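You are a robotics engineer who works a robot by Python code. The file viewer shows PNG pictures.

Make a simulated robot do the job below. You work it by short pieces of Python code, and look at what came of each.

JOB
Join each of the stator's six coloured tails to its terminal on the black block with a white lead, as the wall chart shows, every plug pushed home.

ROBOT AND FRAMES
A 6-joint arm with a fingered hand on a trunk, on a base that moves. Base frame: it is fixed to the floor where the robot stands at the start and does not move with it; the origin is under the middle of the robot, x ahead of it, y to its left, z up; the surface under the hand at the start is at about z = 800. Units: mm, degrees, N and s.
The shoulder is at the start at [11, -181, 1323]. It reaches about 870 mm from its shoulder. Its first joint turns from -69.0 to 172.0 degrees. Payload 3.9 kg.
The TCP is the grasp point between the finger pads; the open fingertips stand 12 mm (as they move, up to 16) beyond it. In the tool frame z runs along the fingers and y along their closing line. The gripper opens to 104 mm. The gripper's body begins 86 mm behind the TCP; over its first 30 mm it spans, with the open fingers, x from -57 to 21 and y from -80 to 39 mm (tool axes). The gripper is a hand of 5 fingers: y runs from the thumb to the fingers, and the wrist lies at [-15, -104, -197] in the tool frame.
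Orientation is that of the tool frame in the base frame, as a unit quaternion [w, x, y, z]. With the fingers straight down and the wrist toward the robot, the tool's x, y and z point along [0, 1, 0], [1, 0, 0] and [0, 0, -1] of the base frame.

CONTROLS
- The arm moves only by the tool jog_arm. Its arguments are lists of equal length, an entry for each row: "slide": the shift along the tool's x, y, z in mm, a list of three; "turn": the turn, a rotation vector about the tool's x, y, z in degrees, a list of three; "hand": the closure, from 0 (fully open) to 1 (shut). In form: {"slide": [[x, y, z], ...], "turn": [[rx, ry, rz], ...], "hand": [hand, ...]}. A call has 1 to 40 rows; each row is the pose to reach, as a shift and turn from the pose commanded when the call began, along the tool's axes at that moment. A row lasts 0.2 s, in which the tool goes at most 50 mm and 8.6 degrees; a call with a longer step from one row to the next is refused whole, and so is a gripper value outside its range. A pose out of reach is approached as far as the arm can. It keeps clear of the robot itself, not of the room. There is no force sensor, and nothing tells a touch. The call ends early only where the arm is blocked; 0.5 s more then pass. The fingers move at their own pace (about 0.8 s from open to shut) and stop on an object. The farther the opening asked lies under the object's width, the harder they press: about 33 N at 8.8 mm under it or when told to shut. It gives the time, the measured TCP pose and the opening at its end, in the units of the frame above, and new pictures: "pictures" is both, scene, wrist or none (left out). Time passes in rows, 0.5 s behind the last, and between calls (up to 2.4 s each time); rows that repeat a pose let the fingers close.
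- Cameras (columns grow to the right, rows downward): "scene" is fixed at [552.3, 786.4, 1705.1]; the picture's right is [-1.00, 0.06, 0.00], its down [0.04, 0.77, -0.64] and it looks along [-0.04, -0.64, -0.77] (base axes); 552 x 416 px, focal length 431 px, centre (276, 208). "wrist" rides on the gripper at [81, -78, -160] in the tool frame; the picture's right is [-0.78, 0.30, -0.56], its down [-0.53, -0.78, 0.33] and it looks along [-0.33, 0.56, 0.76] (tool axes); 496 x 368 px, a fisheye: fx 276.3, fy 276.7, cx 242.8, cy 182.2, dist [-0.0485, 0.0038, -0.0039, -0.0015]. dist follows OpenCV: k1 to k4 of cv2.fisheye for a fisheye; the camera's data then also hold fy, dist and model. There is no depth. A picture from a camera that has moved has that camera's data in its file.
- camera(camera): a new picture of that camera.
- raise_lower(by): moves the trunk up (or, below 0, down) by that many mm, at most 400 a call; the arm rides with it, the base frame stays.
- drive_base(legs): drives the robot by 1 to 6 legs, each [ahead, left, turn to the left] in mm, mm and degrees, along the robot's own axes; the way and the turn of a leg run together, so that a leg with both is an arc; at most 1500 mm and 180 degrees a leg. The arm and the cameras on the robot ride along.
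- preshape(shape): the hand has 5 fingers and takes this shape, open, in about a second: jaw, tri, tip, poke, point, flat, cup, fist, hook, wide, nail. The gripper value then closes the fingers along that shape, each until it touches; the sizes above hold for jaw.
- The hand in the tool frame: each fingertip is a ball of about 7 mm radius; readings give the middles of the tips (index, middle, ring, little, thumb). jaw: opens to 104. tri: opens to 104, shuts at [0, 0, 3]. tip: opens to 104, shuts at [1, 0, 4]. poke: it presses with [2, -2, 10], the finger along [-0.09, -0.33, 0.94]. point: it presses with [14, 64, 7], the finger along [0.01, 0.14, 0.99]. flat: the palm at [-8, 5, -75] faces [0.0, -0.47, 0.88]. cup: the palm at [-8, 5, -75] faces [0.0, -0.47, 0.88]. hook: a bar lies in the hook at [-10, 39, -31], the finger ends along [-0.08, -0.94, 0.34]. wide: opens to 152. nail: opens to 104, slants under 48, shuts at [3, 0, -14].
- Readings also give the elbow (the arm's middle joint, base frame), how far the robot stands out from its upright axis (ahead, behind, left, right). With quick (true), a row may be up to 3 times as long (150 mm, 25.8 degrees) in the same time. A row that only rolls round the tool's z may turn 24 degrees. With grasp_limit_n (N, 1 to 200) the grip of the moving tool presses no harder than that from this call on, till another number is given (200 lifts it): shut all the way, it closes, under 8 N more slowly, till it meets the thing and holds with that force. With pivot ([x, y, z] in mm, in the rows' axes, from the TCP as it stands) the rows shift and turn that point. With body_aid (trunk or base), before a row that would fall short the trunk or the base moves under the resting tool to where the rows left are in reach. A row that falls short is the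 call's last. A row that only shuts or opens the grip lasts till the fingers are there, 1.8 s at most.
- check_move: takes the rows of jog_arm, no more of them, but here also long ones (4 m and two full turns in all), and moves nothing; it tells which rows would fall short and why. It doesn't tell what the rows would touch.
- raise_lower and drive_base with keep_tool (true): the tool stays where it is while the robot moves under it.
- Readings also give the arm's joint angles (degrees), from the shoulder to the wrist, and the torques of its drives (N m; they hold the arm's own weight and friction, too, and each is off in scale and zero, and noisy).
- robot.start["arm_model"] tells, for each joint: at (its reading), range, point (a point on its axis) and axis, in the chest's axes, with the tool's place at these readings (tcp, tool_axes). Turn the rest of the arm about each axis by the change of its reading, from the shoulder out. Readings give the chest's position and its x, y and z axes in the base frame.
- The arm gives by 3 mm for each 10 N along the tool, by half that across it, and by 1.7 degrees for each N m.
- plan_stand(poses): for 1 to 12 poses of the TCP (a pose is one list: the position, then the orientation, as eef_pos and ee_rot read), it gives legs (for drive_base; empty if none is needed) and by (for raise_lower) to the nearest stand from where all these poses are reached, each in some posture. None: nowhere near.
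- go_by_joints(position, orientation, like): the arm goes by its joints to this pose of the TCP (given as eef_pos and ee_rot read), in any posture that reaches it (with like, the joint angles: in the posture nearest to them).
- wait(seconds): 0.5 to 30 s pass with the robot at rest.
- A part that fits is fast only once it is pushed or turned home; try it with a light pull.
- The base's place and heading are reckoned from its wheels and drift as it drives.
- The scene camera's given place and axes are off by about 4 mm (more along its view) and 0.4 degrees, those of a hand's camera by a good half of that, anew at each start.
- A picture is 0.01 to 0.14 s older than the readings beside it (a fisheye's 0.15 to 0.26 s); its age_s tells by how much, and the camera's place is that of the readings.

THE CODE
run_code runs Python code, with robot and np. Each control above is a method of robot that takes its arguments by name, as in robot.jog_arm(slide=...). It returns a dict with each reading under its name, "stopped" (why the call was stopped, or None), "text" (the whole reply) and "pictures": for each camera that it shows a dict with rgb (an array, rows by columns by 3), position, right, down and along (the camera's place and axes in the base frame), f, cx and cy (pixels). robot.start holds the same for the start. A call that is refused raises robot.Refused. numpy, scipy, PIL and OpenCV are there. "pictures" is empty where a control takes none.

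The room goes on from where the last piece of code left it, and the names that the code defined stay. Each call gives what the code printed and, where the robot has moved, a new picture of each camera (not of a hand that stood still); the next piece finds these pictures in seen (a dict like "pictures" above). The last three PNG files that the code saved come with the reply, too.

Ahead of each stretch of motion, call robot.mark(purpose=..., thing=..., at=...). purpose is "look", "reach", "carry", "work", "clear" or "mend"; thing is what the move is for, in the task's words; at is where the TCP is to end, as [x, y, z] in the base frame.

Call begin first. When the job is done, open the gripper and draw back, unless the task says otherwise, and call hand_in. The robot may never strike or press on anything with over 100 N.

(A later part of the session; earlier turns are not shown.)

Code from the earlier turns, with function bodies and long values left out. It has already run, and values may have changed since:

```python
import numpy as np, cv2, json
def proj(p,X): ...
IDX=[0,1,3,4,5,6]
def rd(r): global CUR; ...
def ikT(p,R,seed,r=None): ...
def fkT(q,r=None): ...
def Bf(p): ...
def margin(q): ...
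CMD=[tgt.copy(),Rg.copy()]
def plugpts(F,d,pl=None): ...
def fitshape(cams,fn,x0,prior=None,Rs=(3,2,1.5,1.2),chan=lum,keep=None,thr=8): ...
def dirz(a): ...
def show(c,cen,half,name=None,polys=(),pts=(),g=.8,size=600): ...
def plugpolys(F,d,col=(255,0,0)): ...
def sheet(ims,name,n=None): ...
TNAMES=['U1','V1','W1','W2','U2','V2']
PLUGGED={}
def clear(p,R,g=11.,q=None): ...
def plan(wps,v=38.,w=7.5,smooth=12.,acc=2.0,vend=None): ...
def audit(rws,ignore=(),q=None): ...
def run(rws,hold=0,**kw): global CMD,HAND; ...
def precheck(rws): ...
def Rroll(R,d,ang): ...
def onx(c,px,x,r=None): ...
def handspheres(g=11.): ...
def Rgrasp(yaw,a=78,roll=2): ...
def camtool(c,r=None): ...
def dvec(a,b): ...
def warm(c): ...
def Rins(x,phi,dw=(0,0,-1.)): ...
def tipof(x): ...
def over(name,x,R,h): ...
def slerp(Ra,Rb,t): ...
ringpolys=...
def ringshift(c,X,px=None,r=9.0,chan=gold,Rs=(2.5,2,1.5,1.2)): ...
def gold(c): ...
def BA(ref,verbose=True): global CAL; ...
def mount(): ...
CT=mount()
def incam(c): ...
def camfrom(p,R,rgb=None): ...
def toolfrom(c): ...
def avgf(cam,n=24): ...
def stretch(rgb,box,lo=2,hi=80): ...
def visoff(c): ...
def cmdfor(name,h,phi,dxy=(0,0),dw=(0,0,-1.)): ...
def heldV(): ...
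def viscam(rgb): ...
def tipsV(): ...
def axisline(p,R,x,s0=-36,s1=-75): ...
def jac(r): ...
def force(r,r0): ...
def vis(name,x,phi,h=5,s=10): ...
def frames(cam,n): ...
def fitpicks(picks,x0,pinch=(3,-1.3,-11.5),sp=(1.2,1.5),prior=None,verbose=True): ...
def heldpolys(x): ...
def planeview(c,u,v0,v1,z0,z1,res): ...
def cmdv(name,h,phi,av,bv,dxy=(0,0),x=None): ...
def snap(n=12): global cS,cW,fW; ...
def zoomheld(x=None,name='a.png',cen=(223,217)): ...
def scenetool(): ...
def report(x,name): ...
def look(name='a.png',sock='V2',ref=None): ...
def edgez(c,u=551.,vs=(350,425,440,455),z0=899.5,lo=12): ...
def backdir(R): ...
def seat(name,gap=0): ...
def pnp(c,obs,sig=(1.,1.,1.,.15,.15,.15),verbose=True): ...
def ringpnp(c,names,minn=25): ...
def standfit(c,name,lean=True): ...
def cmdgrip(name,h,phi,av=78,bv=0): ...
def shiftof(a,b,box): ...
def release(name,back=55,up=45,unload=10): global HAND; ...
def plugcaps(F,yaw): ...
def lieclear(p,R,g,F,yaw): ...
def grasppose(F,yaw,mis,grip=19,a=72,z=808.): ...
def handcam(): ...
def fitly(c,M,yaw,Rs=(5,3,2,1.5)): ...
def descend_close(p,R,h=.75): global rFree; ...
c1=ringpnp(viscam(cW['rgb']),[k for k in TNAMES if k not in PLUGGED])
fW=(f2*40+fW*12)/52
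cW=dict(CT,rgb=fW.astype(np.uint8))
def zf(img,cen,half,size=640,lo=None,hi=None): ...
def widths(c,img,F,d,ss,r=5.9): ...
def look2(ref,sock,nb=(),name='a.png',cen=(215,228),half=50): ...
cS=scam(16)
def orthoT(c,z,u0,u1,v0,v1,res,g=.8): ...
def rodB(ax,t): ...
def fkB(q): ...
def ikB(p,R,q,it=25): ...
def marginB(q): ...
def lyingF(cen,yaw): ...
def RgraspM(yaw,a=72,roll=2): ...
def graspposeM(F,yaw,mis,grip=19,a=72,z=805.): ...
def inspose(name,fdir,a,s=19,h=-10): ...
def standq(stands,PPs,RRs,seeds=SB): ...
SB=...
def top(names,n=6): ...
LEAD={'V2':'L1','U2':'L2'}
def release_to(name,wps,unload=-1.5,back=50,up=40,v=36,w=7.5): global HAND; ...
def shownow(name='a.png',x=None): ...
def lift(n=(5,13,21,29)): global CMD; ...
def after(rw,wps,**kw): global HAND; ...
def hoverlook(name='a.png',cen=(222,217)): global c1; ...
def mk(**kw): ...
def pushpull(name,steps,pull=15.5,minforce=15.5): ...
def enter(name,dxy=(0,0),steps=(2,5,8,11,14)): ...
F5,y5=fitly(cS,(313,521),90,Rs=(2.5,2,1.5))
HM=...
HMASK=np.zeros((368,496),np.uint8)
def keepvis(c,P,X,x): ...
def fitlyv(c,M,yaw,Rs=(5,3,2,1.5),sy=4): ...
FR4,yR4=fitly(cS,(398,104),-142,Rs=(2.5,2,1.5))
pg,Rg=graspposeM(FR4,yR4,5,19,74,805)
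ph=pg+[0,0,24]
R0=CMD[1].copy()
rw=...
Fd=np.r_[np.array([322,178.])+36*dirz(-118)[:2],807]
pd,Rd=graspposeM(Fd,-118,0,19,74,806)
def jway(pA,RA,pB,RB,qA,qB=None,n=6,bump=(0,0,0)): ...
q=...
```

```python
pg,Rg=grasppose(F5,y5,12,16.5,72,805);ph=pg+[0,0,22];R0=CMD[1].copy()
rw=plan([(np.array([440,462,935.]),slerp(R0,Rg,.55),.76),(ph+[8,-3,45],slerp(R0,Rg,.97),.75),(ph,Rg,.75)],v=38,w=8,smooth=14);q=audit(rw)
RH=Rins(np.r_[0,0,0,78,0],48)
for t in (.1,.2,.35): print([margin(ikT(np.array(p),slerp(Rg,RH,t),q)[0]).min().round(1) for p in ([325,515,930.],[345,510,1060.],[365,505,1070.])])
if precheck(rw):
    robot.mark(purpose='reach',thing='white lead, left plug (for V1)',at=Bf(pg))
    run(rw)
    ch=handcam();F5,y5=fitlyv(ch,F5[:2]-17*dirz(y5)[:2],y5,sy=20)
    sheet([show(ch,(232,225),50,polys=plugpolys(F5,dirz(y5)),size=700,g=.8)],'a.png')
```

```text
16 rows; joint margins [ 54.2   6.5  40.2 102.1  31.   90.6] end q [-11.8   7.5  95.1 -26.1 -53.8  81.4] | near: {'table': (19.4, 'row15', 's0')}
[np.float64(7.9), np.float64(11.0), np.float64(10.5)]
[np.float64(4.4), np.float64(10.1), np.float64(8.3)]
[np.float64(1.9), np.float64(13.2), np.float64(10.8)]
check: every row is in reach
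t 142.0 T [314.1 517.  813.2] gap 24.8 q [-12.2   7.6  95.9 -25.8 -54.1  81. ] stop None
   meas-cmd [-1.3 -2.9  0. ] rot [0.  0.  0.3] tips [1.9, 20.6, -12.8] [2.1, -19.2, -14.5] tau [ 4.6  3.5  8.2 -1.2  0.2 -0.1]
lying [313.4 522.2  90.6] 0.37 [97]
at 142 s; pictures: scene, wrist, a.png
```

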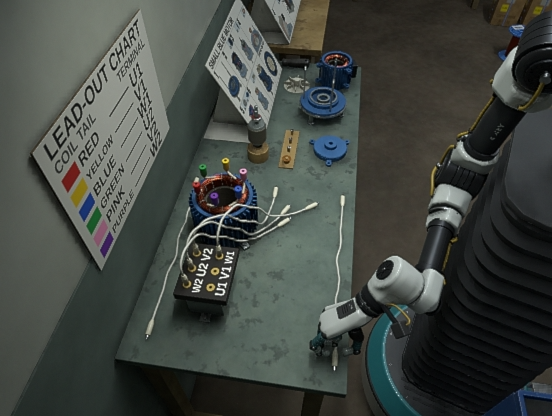

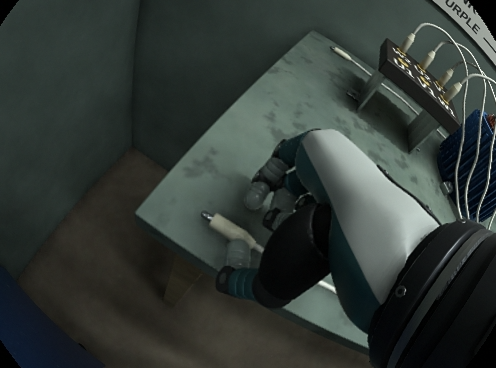

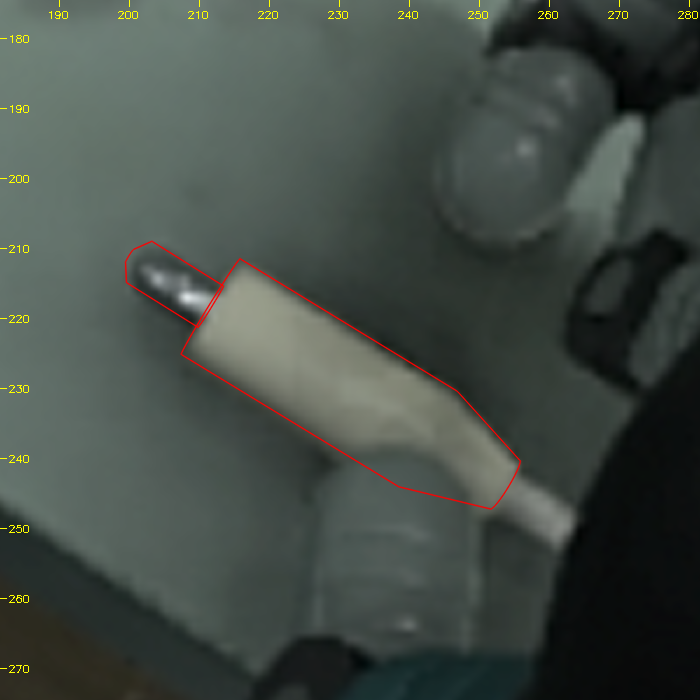

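```python
pg,Rg=grasppose(F5,y5,9,18,72,805)
robot.mark(purpose='reach',thing='white lead, left plug (for V1)',at=Bf(pg))
descend_close(pg,Rg);snap(8)
shownow(x=np.array([19,-2.5,-5,72,0.]))
HX=np.array([19,-4,-8,85,-1.]);OFF=(np.array([-.2,.6,.5]),np.eye(3));PHI=48
pH,RH=cmdv('V1',46,PHI,78,-1);p0,R0=CMD[0].copy(),CMD[1].copy()
rw=after(lift(),[(p0+[6,-2,150],slerp(R0,RH,.08),1.),(np.array([350,508,1075.]),slerp(R0,RH,.3),1.),(np.array([470,460,1030.]),slerp(R0,RH,.68),1.),(pH+[-22,12,12],slerp(R0,RH,.96),1.),(pH,RH,1.)],v=38,w=7.5,smooth=22)
audit(rw);ok=precheck(rw)
print([np.round(p+R@(HX[:3]-36*dvec(*HX[3:]))).tolist() for p,R,h in rw[8:]])
```

```text
t 144.9 T [315.5 523.5 793.8] gap 5.7 q [-10.9   6.7  90.8 -28.1 -50.8  83.5] stop None
   meas-cmd [ 0.5 -0.6  2.6] rot [ 0.   0.1 -0. ] tips [4.2, 10.1, -13.3] [2.8, -13.1, -15.0] tau [ 4.4  3.3  6.8 -1.   0.1 -0.1]
force (2.4, array([-1.9, -1.4,  4.1]))
23 rows; joint margins [ 54.9   6.1  23.5 109.9  10.9  88.6] end q [  2.2  32.2  68.9 -54.1 -63.3  21.1] | near: {'table': (2.1, 'row0', 's0')}
check: every row is in reach
[[328.0, 500.0, 980.0], [335.0, 498.0, 1017.0], [343.0, 495.0, 1053.0], [354.0, 491.0, 1078.0], [373.0, 485.0, 1081.0], [395.0, 477.0, 1074.0], [417.0, 470.0, 1067.0], [438.0, 463.0, 1059.0], [461.0, 455.0, 1051.0], [485.0, 445.0, 1042.0], [512.0, 434.0, 1030.0], [539.0, 422.0, 1019.0], [566.0, 409.0, 1006.0], [587.0, 399.0, 996.0], [594.0, 395.0, 992.0]]
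at 145 s; pictures: scene, wrist, a.png
```

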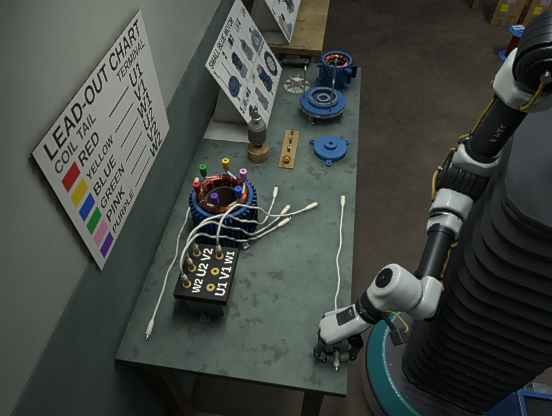

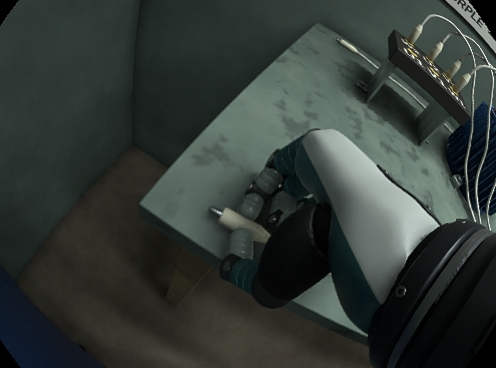

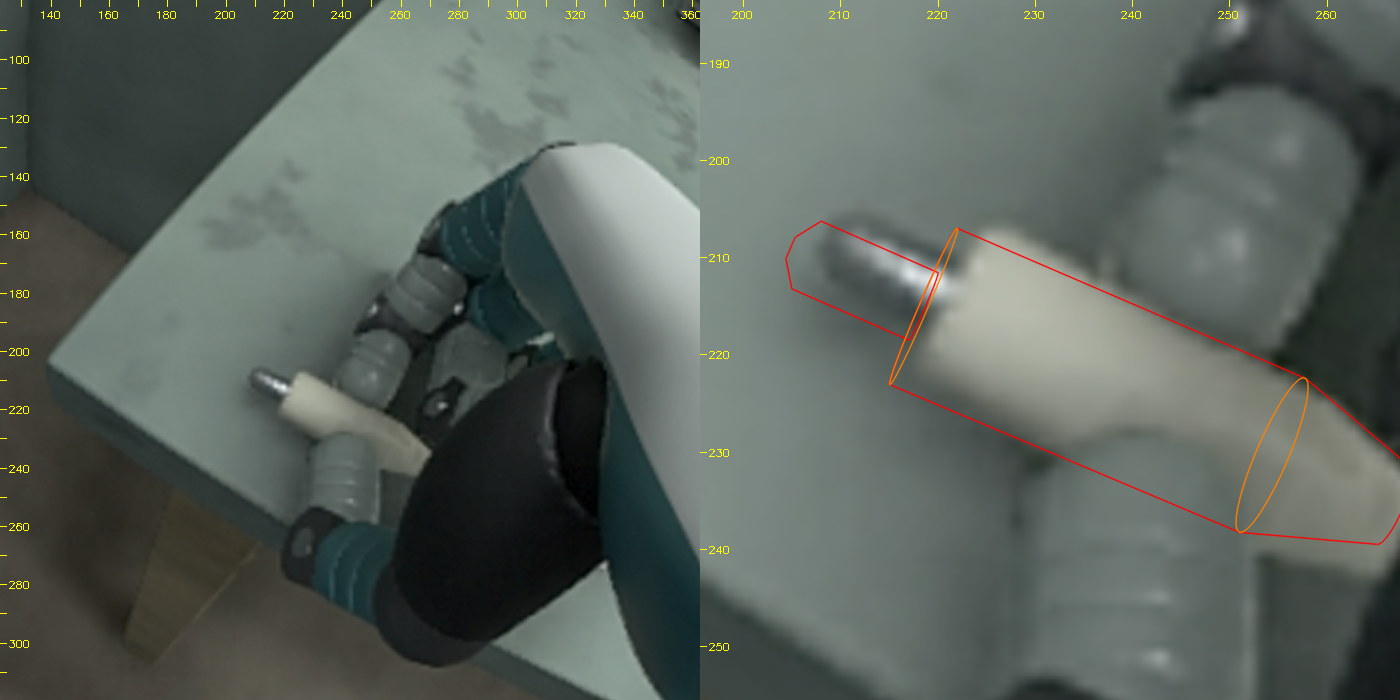

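```python
robot.mark(purpose='carry',thing='white lead plug to terminal V1',at=Bf(pH))
run(rw[:4],grasp_limit_n=5)
if 2.5<CUR['finger_gap']<11: run(rw[4:],grasp_limit_n=18)
snap(30);rA=CUR
def hoverlook(name='a.png',cen=(220,216),rings=True):
    global c1
    c1=viscam(cW['rgb'])
    if rings: c1=ringpnp(c1,[k for k in TNAMES if k not in PLUGGED],minn=12);print(visoff(c1)[0])
    for k in PLUGGED:
        if k in TNAMES: standfit(c1,k)
    sheet([show(c1,(165,195),100,polys=ringpolys(TNAMES)+sum([seat(k,.5) for k in PLUGGED],[]),size=640,g=.7),show(dict(CT,rgb=zf(fW,(cen[0]-3,cen[1]-1),9)),(cen[0],cen[1]),18,size=640,g=1),show(cW,(254,230),18,size=640,g=.6)],name)
hoverlook()
```

```text
t 146.1 T [315.1 523.5 822.1] gap 5.9 q [-11.5   7.   96.9 -26.  -55.8  80.4] stop None
   meas-cmd [ 0.1 -0.6  1.9] rot [-0.1  0.  -0.1] tips [4.2, 10.1, -13.3] [2.8, -13.1, -15.0] tau [ 5.   4.3  8.  -1.1  0.2 -0.1]
t 150.5 T [600.9 393.1 972.4] gap 3.6 q [  1.3  32.2  71.1 -53.5 -64.4  20.2] stop None
   meas-cmd [-0.7 -0.1 -0.6] rot [0.1 0.1 0. ] tips [3.8, 8.7, -13.2] [2.8, -13.1, -15.0] tau [ 7.8 12.3  6.7 -0.9 -0.4 -0. ]
pnp [-0.85 -0.05 -0.12  0.01  0.02 -0.01] res [ 0.3 -0.4 -0.4  0.4]
[-1.1  0.5  0.4]
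V2 gap, side, lean [ 1.6 -0.3 -0.8] 0.38 [82]
U2 gap, side, lean [ 2.  -0.7 -2. ] 0.37 [93]
W2 gap, side, lean [ 1.9 -0.7 -2.2] 0.31 [89]
W1 gap, side, lean [ 2.5 -0.4  2.9] 0.4 [102]
at 151 s; pictures: scene, wrist, a.png
```

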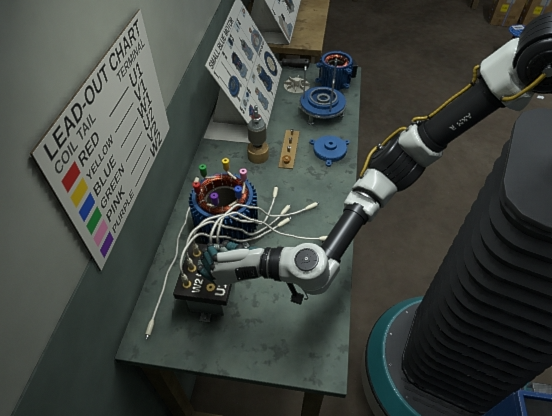

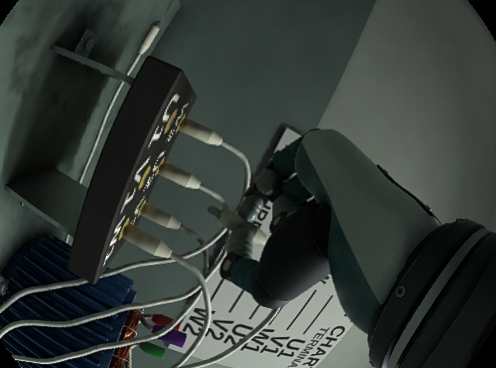

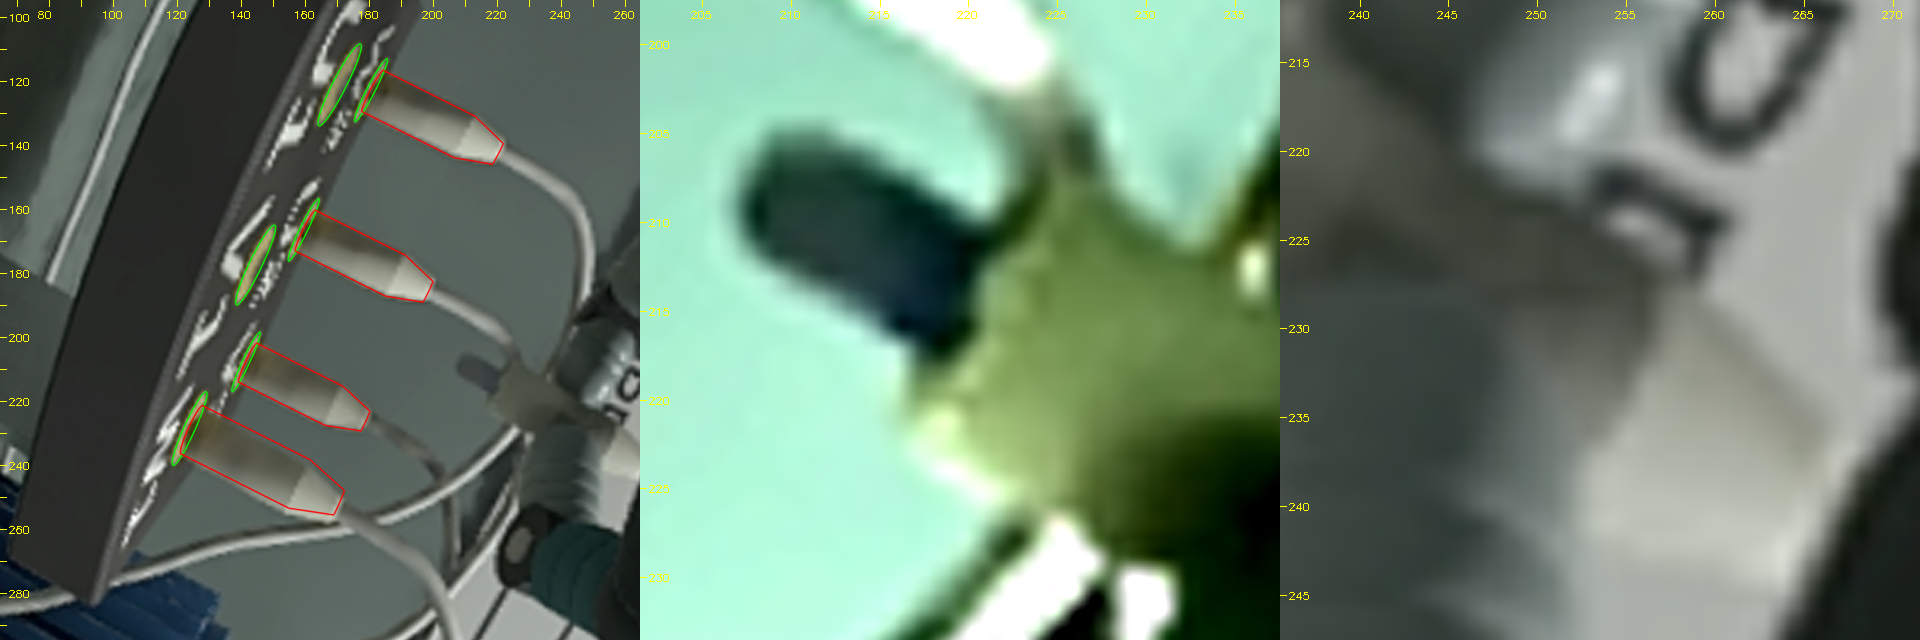

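```python
pk=mk(tip=[(207.3,207.9)],pinside=[(215,205.8),(212,213.9)],rim=[(222.2,209),(216.4,218.5),(224.2,211.5),(222.6,215.8),(219.8,220.5)],side=[(230,210.2),(219,224.5),(224,227.2),(253,224.6)],rim2=[(257,229),(255.7,233),(253,238)],rear=[(265.5,240)])
def fitheld(pk,a0=83): return fitpicks(pk,[18,-3,-8,a0,0],pinch=(3.5,-3.,-10.3),prior=(np.array([19,0,0,a0,0]),np.array([99,99,99,4,99])))
x=fitheld(pk);OFF=visoff(c1);report(x,'V1');zoomheld(x,cen=(218,214))
```

```text
held [18.6 -2.7 -7.  85.3  2. ] +- [0.5 0.6 1.2 1.4 0.9] tip [28.6 -2.3 -6.2] grip from face 15.3 res [ 0.7 -1.3  2.1 -0.5 -0.3 -0.5 -0.7  0.3  1.2  0.3  0.5 -0.1 -0.5 -0.8 -1.1 -0.4 -2.1  0.1  0.2 -1.3 -0.  -0.  -0.1  0.6  0. ]
tip - socket [ 1.1  0.7 46.1] lean [-3.4  7.1]
at 151 s; pictures: a.png
```

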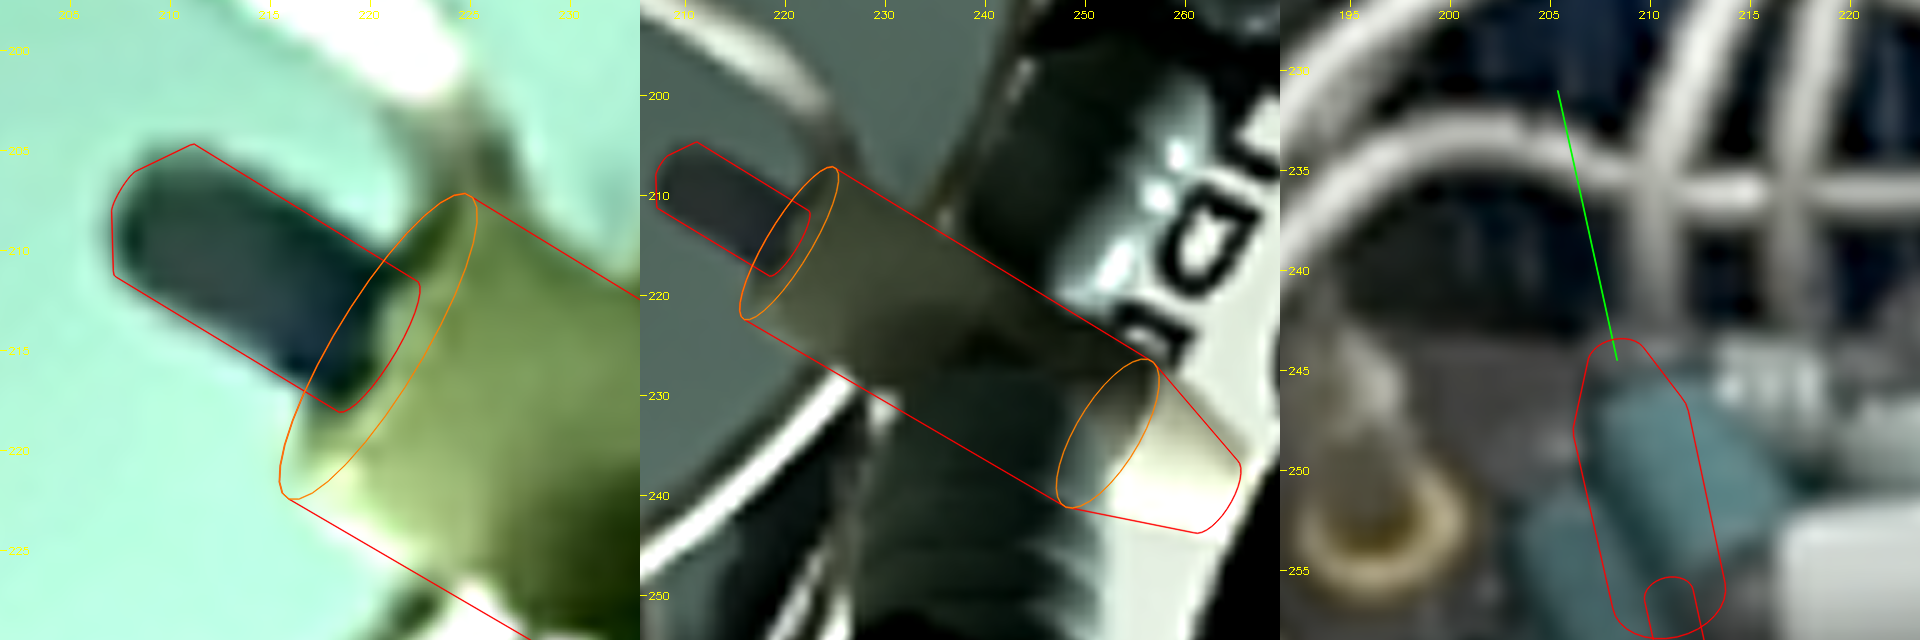

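```python
HX=fitpicks(pk,[19,-3,-9,84,2],pinch=(3.5,-3.,-10.3),prior=(np.array([19,0,0,84,0]),np.array([99,99,99,.2,99])),verbose=False)
p1,R1=cmdv('V1',2,PHI,80,2,dxy=(-.2,-.1))
rw=plan([(p1+[0,0,14],R1,1.),(p1,R1,1.)],v=13,smooth=4);audit(rw);print(clear(p1-[0,0,18],R1)['block'])
robot.mark(purpose='carry',thing='white lead plug to terminal V1',at=Bf(p1))
run(rw,grasp_limit_n=18);rB=CUR
look2(rB,'V1',['U2','W1','W2'],cen=(225,215),half=66)
```

```text
6 rows; joint margins [ 67.9  34.3  33.8 102.9  51.6 147. ] end q [  4.9  28.7  58.8 -61.1 -59.8  25. ] | near: {'p_W1': (19.9, 'row4', 's14'), 'block': (21.0, 'row5', 's6'), 'p_W2': (24.2, 'row3', 's4')}
(2.96444622627223, 6)
t 152.7 T [600.3 393.2 929.2] gap 3.6 q [  4.6  28.7  59.8 -60.8 -60.4  24.6] stop None
   meas-cmd [ 0.6 -1.2  0.1] rot [ 0.2 -0.  -0.2] tips [3.8, 8.7, -13.2] [2.8, -13.1, -15.0] tau [ 9.4 11.   6.3 -0.9 -0.5  0. ]
U2 gap, side, lean [ 2.1  0.1 -1.8] 0.41 [64]
W1 gap, side, lean [ 1.9 -0.2  2.8] 0.36 [88]
W2 gap, side, lean [ 1.4  0.3 -2.8] 0.49 [69]
edge [898.5 898.1 898.1 898.1] force (0.0, array([0., 0., 0.]))
tip - socket [-0.2 -0.1  2. ] lean [-2.6  3.1]
at 153 s; pictures: scene, wrist, a.png
```

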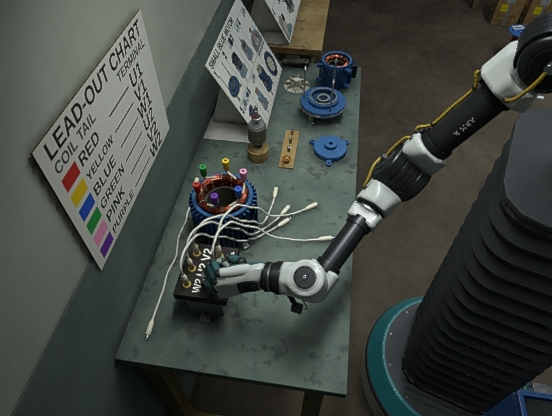

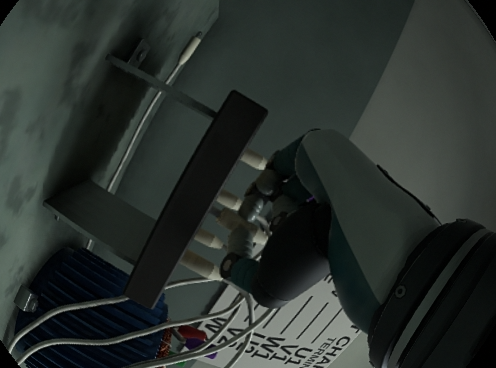

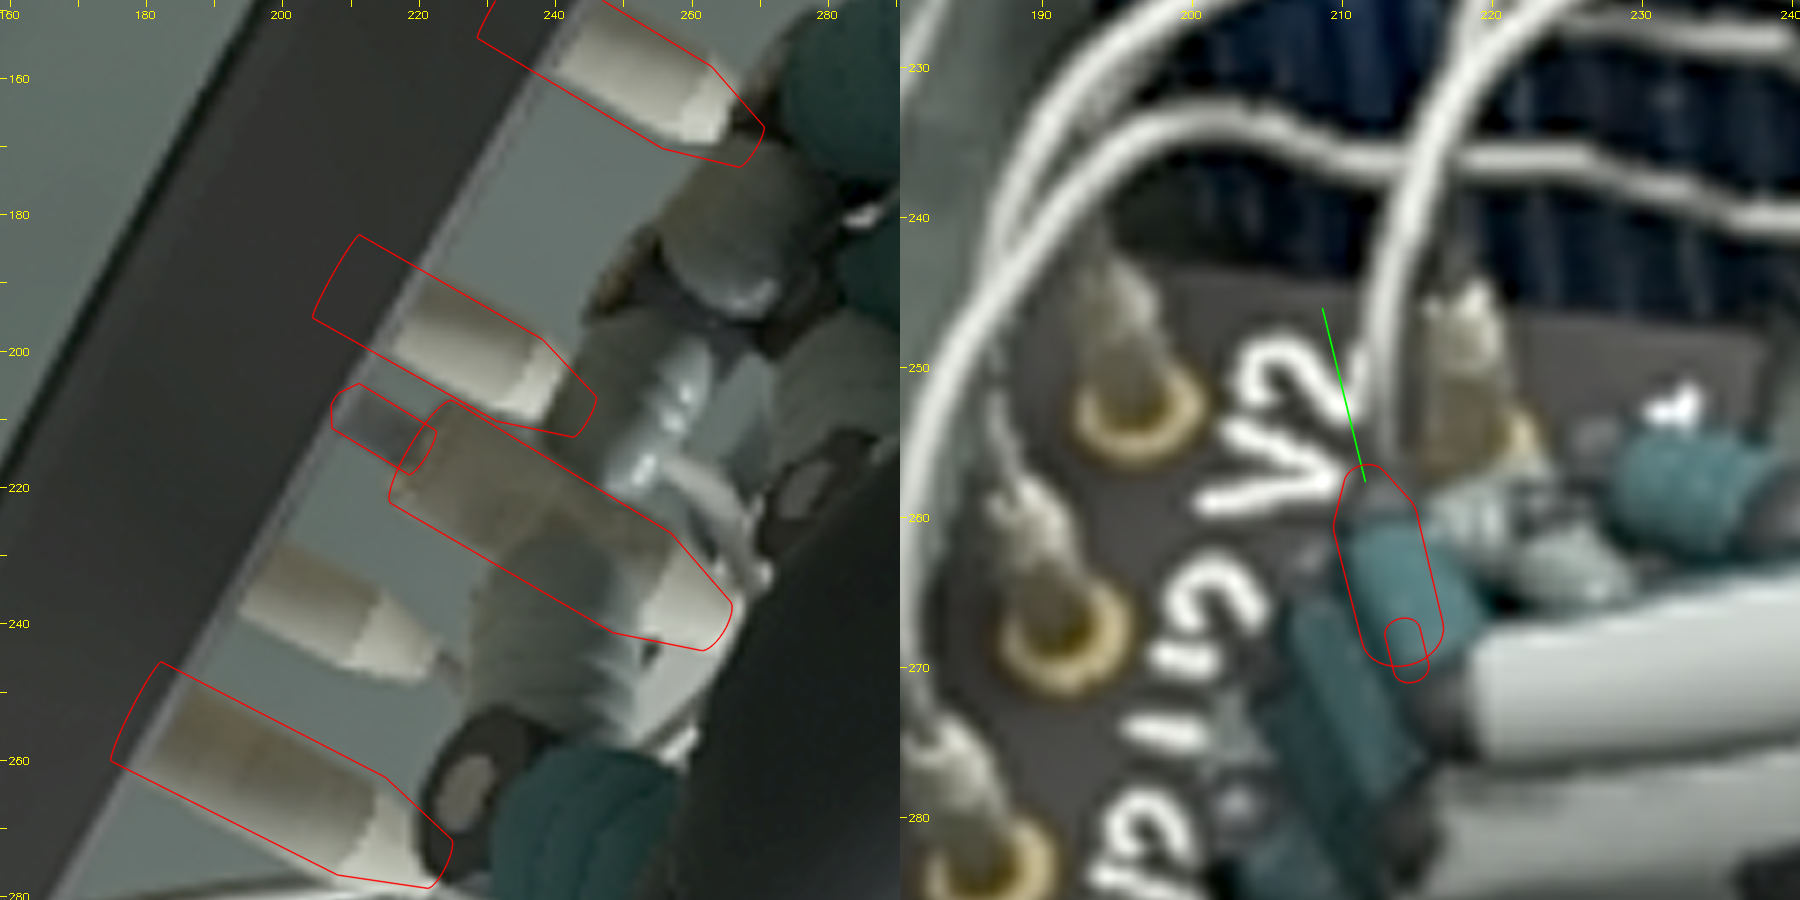

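```python
tv,f=enter('V1',(-.7,.6),steps=(2,5,8,11,13))
if tv>6.5 and f<12: pushpull('V1',(2,5,8,11,13),pull=13.5)
look2(rB,'V1',[],cen=(235,225))
```

```text
t 154.1 T [600.2 395.9 921.6] gap 3.2 q [  5.8  27.9  56.7 -63.  -59.4  26.7] stop None
   meas-cmd [1.2 0.9 5.5] rot [ 0.1 -0.2 -0.1] tips [3.8, 8.7, -13.2] [1.1, -12.2, -15.7] tau [5.2 6.1 3.1 1.1 0.  0.2]
travel 7.600000000000023 force (10.3, array([1.3, 1.5, 9.8]))
t 155.4 T [600.5 395.4 913.8] gap 2.4 q [  6.8  27.6  53.6 -64.8 -58.3  29.1] stop None
   meas-cmd [ 1.5  0.4 10.7] rot [ 0.3 -0.3 -0.1] tips [3.7, 8.0, -12.4] [-0.3, -10.6, -16.2] tau [2.  1.7 0.6 2.5 1.4 0.7]
travel 7.800000000000068 force (19.9, array([ 0.2,  0.2, 19.8]))
t 156.4 T [600.1 395.  916.2] gap 2.2 q [  5.7  27.8  56.4 -62.9 -59.2  26.7] stop None
   meas-cmd [ 1.1 -0.  -0.4] rot [-0.1  0.4 -0.1] tips [4.1, 7.7, -12.4] [2.3, -11.7, -15.8] tau [ 9.1 10.3  6.5 -1.  -0.8 -0. ]
rose 2.400000000000091
edge [899.9 899.7 899.6 899.7] force (-0.4, array([ 2.8,  0.6, -1. ]))
tip - socket [ -0.9   0.5 -10.5] lean [-2.6  3.1]
at 156 s; pictures: scene, wrist, a.png
```

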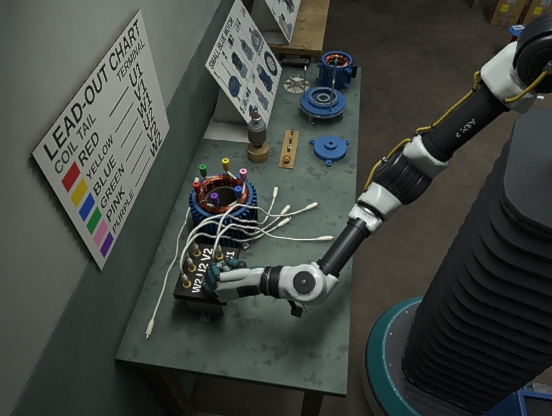

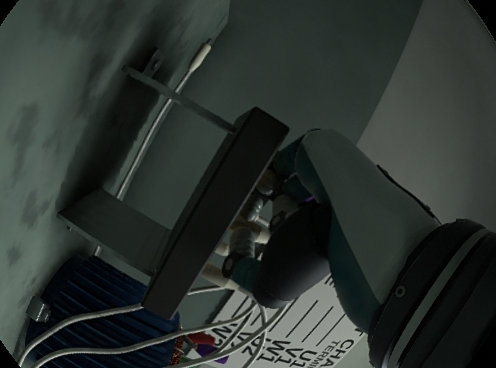

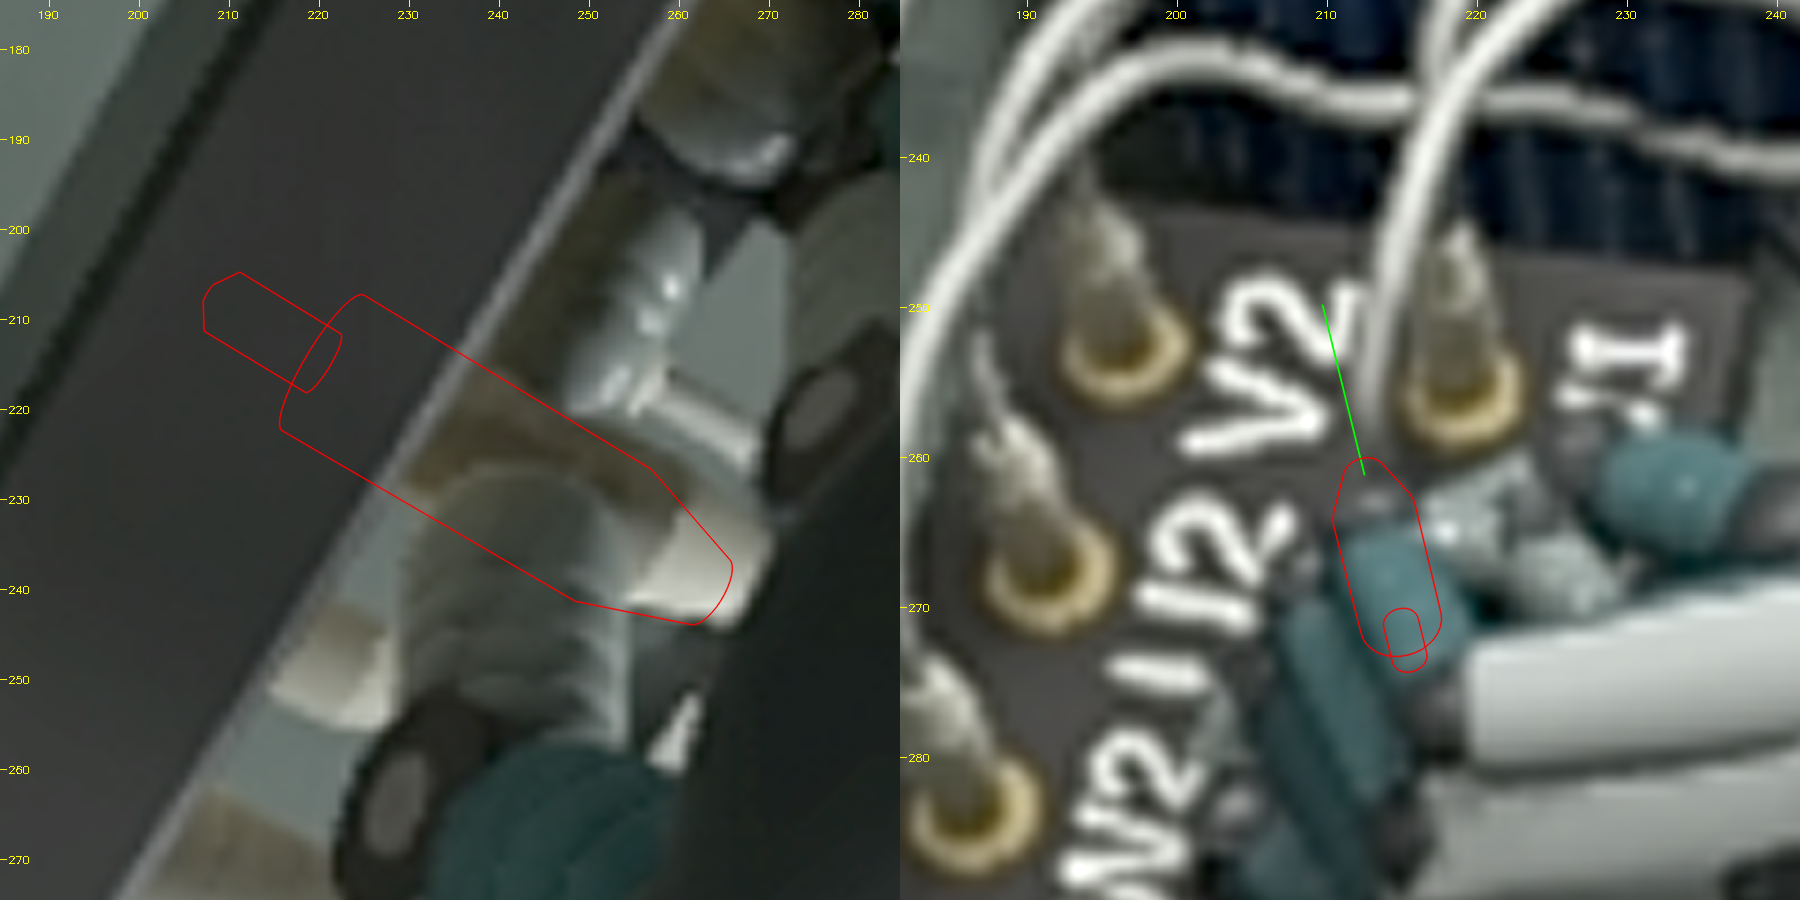

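```python
p2,R2=CMD[0].copy(),CMD[1].copy()
robot.mark(purpose='work',thing='light pull on the plug in V1',at=Bf(p2+[0,0,3]))
run([(p2+[0,0,3],R2,1.)]);print(force(CUR,rB))
PLUGGED['V1']=1;LEAD['V1']='L5'
run(release('V1',unload=-2.5,up=55),grasp_limit_n=15)
snap(12);c2=viscam(cW['rgb'])
for k in PLUGGED: standfit(c2,k)
sheet([show(c2,proj(c2,CAL['pts']['U2']+[-25,0,15]),75,polys=sum([seat(k,.5) for k in PLUGGED],[]),size=800,g=.6),cv2.resize(orthoT(cS,807,270,670,20,420,.5),(800,800))],'a.png')
F0,y0=fitly(cS,(724,507),90,Rs=(2.5,2,1.5))
for a in (80,86):
  for mis in (-25,-35,-42):
    p,R=grasppose(F0,y0,mis,18,a,805);c=clear(p,R,26);c.pop('table')
    b,Q=standq([(-129,255,72,dz) for dz in (-130,-170,-200,-230,-260)],np.array([p]),np.array([R]),SB)
    print(a,mis,{k:(round(v[0]),v[1]) for k,v in c.items() if v[0]<30},b[:,0].round(),Q[3,0,IDX])
```

```text
t 157.2 T [599.9 395.  916.7] gap 2.1 q [  5.5  27.8  57.  -62.7 -59.6  26.4] stop None
   meas-cmd [ 0.9 -0.1 -2.9] rot [-0.   0.2 -0.1] tips [4.1, 7.7, -12.4] [2.3, -11.7, -15.8] tau [ 9.9 12.4  8.3 -1.8 -1.5 -0.2]
(-5.2, array([ 4.4,  1.5, -6.2]))
9 rows; joint margins [ 71.4  30.7  30.8 100.7  47.7 144.5] end q [  5.5  24.7  70.8 -59.9 -67.3  13.7] | near: {'block': (8.9, 'row2', 's6'), 'p_W1': (19.6, 'row2', 's13'), 'p_W2': (20.0, 'row2', 's2')}
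t 160.1 T [560.5 433.3 971.6] gap 24.0 q [  5.9  24.7  70.7 -59.7 -67.4  13.2] stop None
   meas-cmd [ 2.1  1.2 -0.5] rot [-0.   0.2 -0.1] tips [2.0, 19.0, -14.7] [2.2, -19.7, -15.0] tau [10.   9.2  6.8 -1.1 -0.4 -0. ]
V2 gap, side, lean [ 2.8 -1.5  0.2] 0.5 [68]
U2 gap, side, lean [ 4.  -1.9 -1.8] 0.41 [73]
W2 gap, side, lean [ 3.  -1.6 -2.3] 0.32 [76]
W1 gap, side, lean [ 2.8 -2.7  1.7] 0.32 [71]
V1 gap, side, lean [ 3.4 -2.2 -0. ] 0.36 [89]
lying [722.1 504.7  91.1] 0.59 [47]
80 -25 {'block': (-18, 75), 'wall': (1, 6), 'p_W2': (8, 77)} [-99. -99. -99. -18.  -3.] [ 68.1  37.9   7.4 -20.4 -54.7  74.6]
80 -35 {'block': (-12, 75), 'wall': (5, 6), 'p_W2': (17, 75)} [-99. -99. -99. -99. -99.] [0. 0. 0. 0. 0. 0.]
80 -42 {'block': (-11, 74), 'wall': (8, 6), 'p_W2': (20, 74)} [-99. -99. -99. -99. -99.] [0. 0. 0. 0. 0. 0.]
86 -25 {'block': (-8, 75), 'wall': (0, 6), 'p_W2': (20, 76)} [-99. -99. -99. -99. -99.] [0. 0. 0. 0. 0. 0.]
86 -35 {'block': (-2, 75), 'wall': (3, 6), 'p_W2': (27, 75)} [-99. -99. -99. -99. -99.] [0. 0. 0. 0. 0. 0.]
86 -42 {'block': (-2, 74), 'wall': (7, 6)} [-99. -99. -99. -99. -99.] [0. 0. 0. 0. 0. 0.]
at 160 s; pictures: scene, wrist, a.png
```

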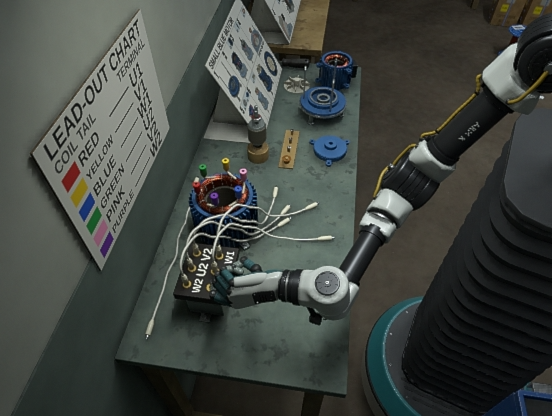

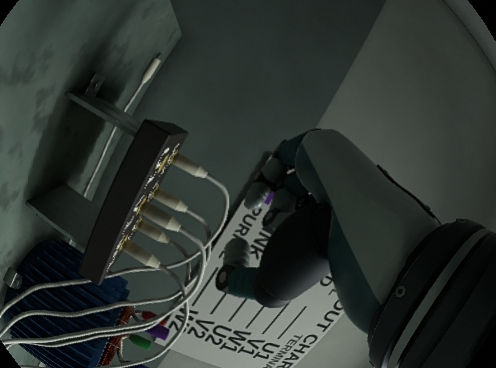

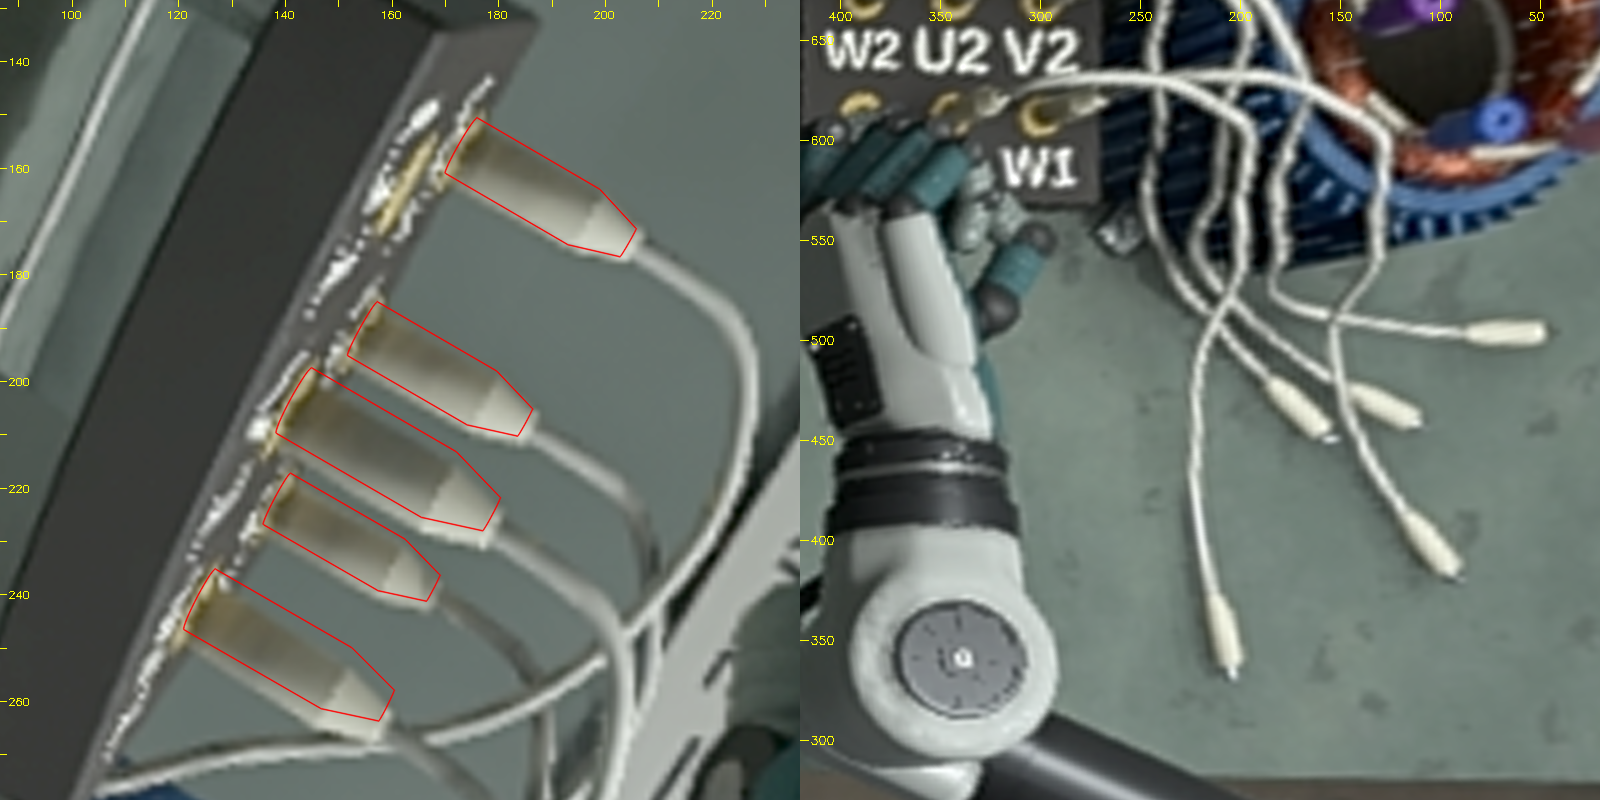

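```python
F0=np.r_[np.array([723.,506.])+17*dirz(90.5)[:2],807.8];y0=90.5
opts=[]
for a in (80,86,92):
  for mis in (-35,-42,-50):
    p,R=grasppose(F0,y0,mis,17,a,805);c=clear(p,R,28);c.pop('table');opts.append((a,mis,p,R))
    print(a,mis,{k:(round(v[0]),v[1]) for k,v in c.items() if v[0]<30},lieclear(p,R,28,F0,y0),lieclear(p,R,33,F0,y0))
stands2=[(u,v,h,dz) for u in (-129,-90,-50,-10) for v in (200,255,290) for h in (35,45,55,72) for dz in (27,-50,-130,-200,-270,-340)]
o2=[o for o in opts if (o[0],o[1]) in((86,-42),(86,-50),(92,-42))]
ps=[(o[2],o[3]) for o in o2]+[inspose('U1',f,82,15) for f in (-45,-30)]
b,Q=standq(stands2,np.array([p for p,R in ps]),np.array([R for p,R in ps]),SB)
for s in range(len(stands2)):
    if b[s,0]>5: print(stands2[s],b[s].round(),Q[s,0,IDX].round())
```

```text
80 -35 {'block': (-9, 75), 'wall': (4, 6), 'p_W2': (20, 75)} (-0.2, 31, 6) (-0.2, 31, 6)
80 -42 {'block': (-9, 74), 'wall': (7, 6), 'p_W2': (23, 74)} (0.4, 31, 6) (0.4, 31, 6)
80 -50 {'block': (-5, 74), 'wall': (12, 6), 'p_W2': (25, 73)} (-0.7, 12, 2) (1.0, 12, 2)
86 -35 {'block': (0, 74), 'wall': (2, 6), 'p_W2': (30, 75)} (0.4, 31, 6) (0.4, 31, 6)
86 -42 {'block': (0, 74), 'wall': (6, 6)} (0.9, 31, 6) (0.9, 31, 6)
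86 -50 {'block': (4, 74), 'wall': (10, 6)} (-0.7, 12, 2) (1.0, 12, 2)
92 -35 {'block': (10, 74), 'wall': (1, 6)} (1.1, 31, 6) (1.1, 31, 6)
92 -42 {'block': (11, 74), 'wall': (4, 6)} (1.3, 12, 2) (1.4, 31, 6)
92 -50 {'block': (13, 73), 'wall': (8, 6)} (-0.7, 12, 2) (1.0, 12, 2)
(-90, 290, 72, -270) [  7. -13. -99.  22. -99.] [ 58.  38.  32. -19. -86.  83.]
(-90, 290, 72, -340) [ 10.  -5. -16.  17. -99.] [ 65.  39.  35. -22. -92.  77.]
(-50, 255, 72, -200) [  9.  -7. -19.  29.  34.] [ 51.  32.  34. -19. -85.  90.]
(-50, 255, 72, -270) [17.  6.  3. 24. 28.] [ 54.  34.  42. -19. -94.  85.]
(-50, 255, 72, -340) [15.  9.  5. 20. 22.] [  61.   35.   44.  -22. -100.   79.]
(-50, 290, 72, -130) [  9.  -7. -19.  31.  34.] [ 43.  33.  34. -15. -79.  94.]
(-50, 290, 72, -200) [23. 14. 11. 25. 24.] [ 42.  36.  48. -12. -91.  89.]
(-50, 290, 72, -270) [16. 15. 17. 19.  1.] [ 45.  38.  54. -13. -99.  84.]
(-50, 290, 72, -340) [ 10.  10.  11.  14. -99.] [  53.   39.   55.  -16. -105.   78.]
(-10, 200, 72, -200) [  6. -20. -99.  25.  27.] [ 55.  25.  31. -25. -87.  95.]
(-10, 200, 72, -270) [14.  2. -2. 28. 31.] [ 58.  27.  39. -25. -96.  88.]
(-10, 200, 72, -340) [13.  5.  2. 25. 29.] [  64.   27.   41.  -28. -102.   83.]
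(-10, 255, 55, -340) [  6. -11. -99.  11.  10.] [ 71.  11.  31. -35. -95.  82.]
(-10, 255, 72, -130) [17.  6.  3. 24. 24.] [ 40.  29.  42. -18. -85.  97.]
(-10, 255, 72, -200) [19. 18. 18. 27. 29.] [ 41.  31.  53. -16. -96.  91.]
(-10, 255, 72, -270) [11. 10. 11. 22. 23.] [  45.   33.   59.  -16. -104.   86.]
(-10, 255, 72, -340) [ 5.  4.  6. 19. 19.] [  52.   34.   60.  -20. -110.   80.]
(-10, 290, 55, -200) [11. -2. -6. 11. 12.] [ 55.  13.  36. -31. -86.  88.]
(-10, 290, 55, -270) [18.  9.  6. 11. 13.] [ 58.  14.  43. -31. -94.  82.]
(-10, 290, 55, -340) [15. 11.  8. 13. 14.] [  64.   14.   45.  -33. -100.   77.]
(-10, 290, 72, -50) [  7. -10. -99.  19.  24.] [ 36.  28.  32. -17. -73. 102.]
(-10, 290, 72, -130) [25. 21. 19. 24. 30.] [ 31.  33.  53. -12. -90.  96.]
(-10, 290, 72, -200) [15. 13. 14. 24. 24.] [  33.   36.   63.  -10. -100.   92.]
(-10, 290, 72, -270) [ 7.  5.  6. 17. 17.] [  37.   38.   68.  -10. -108.   87.]
at 160 s; pictures: none, as the robot has not moved
```

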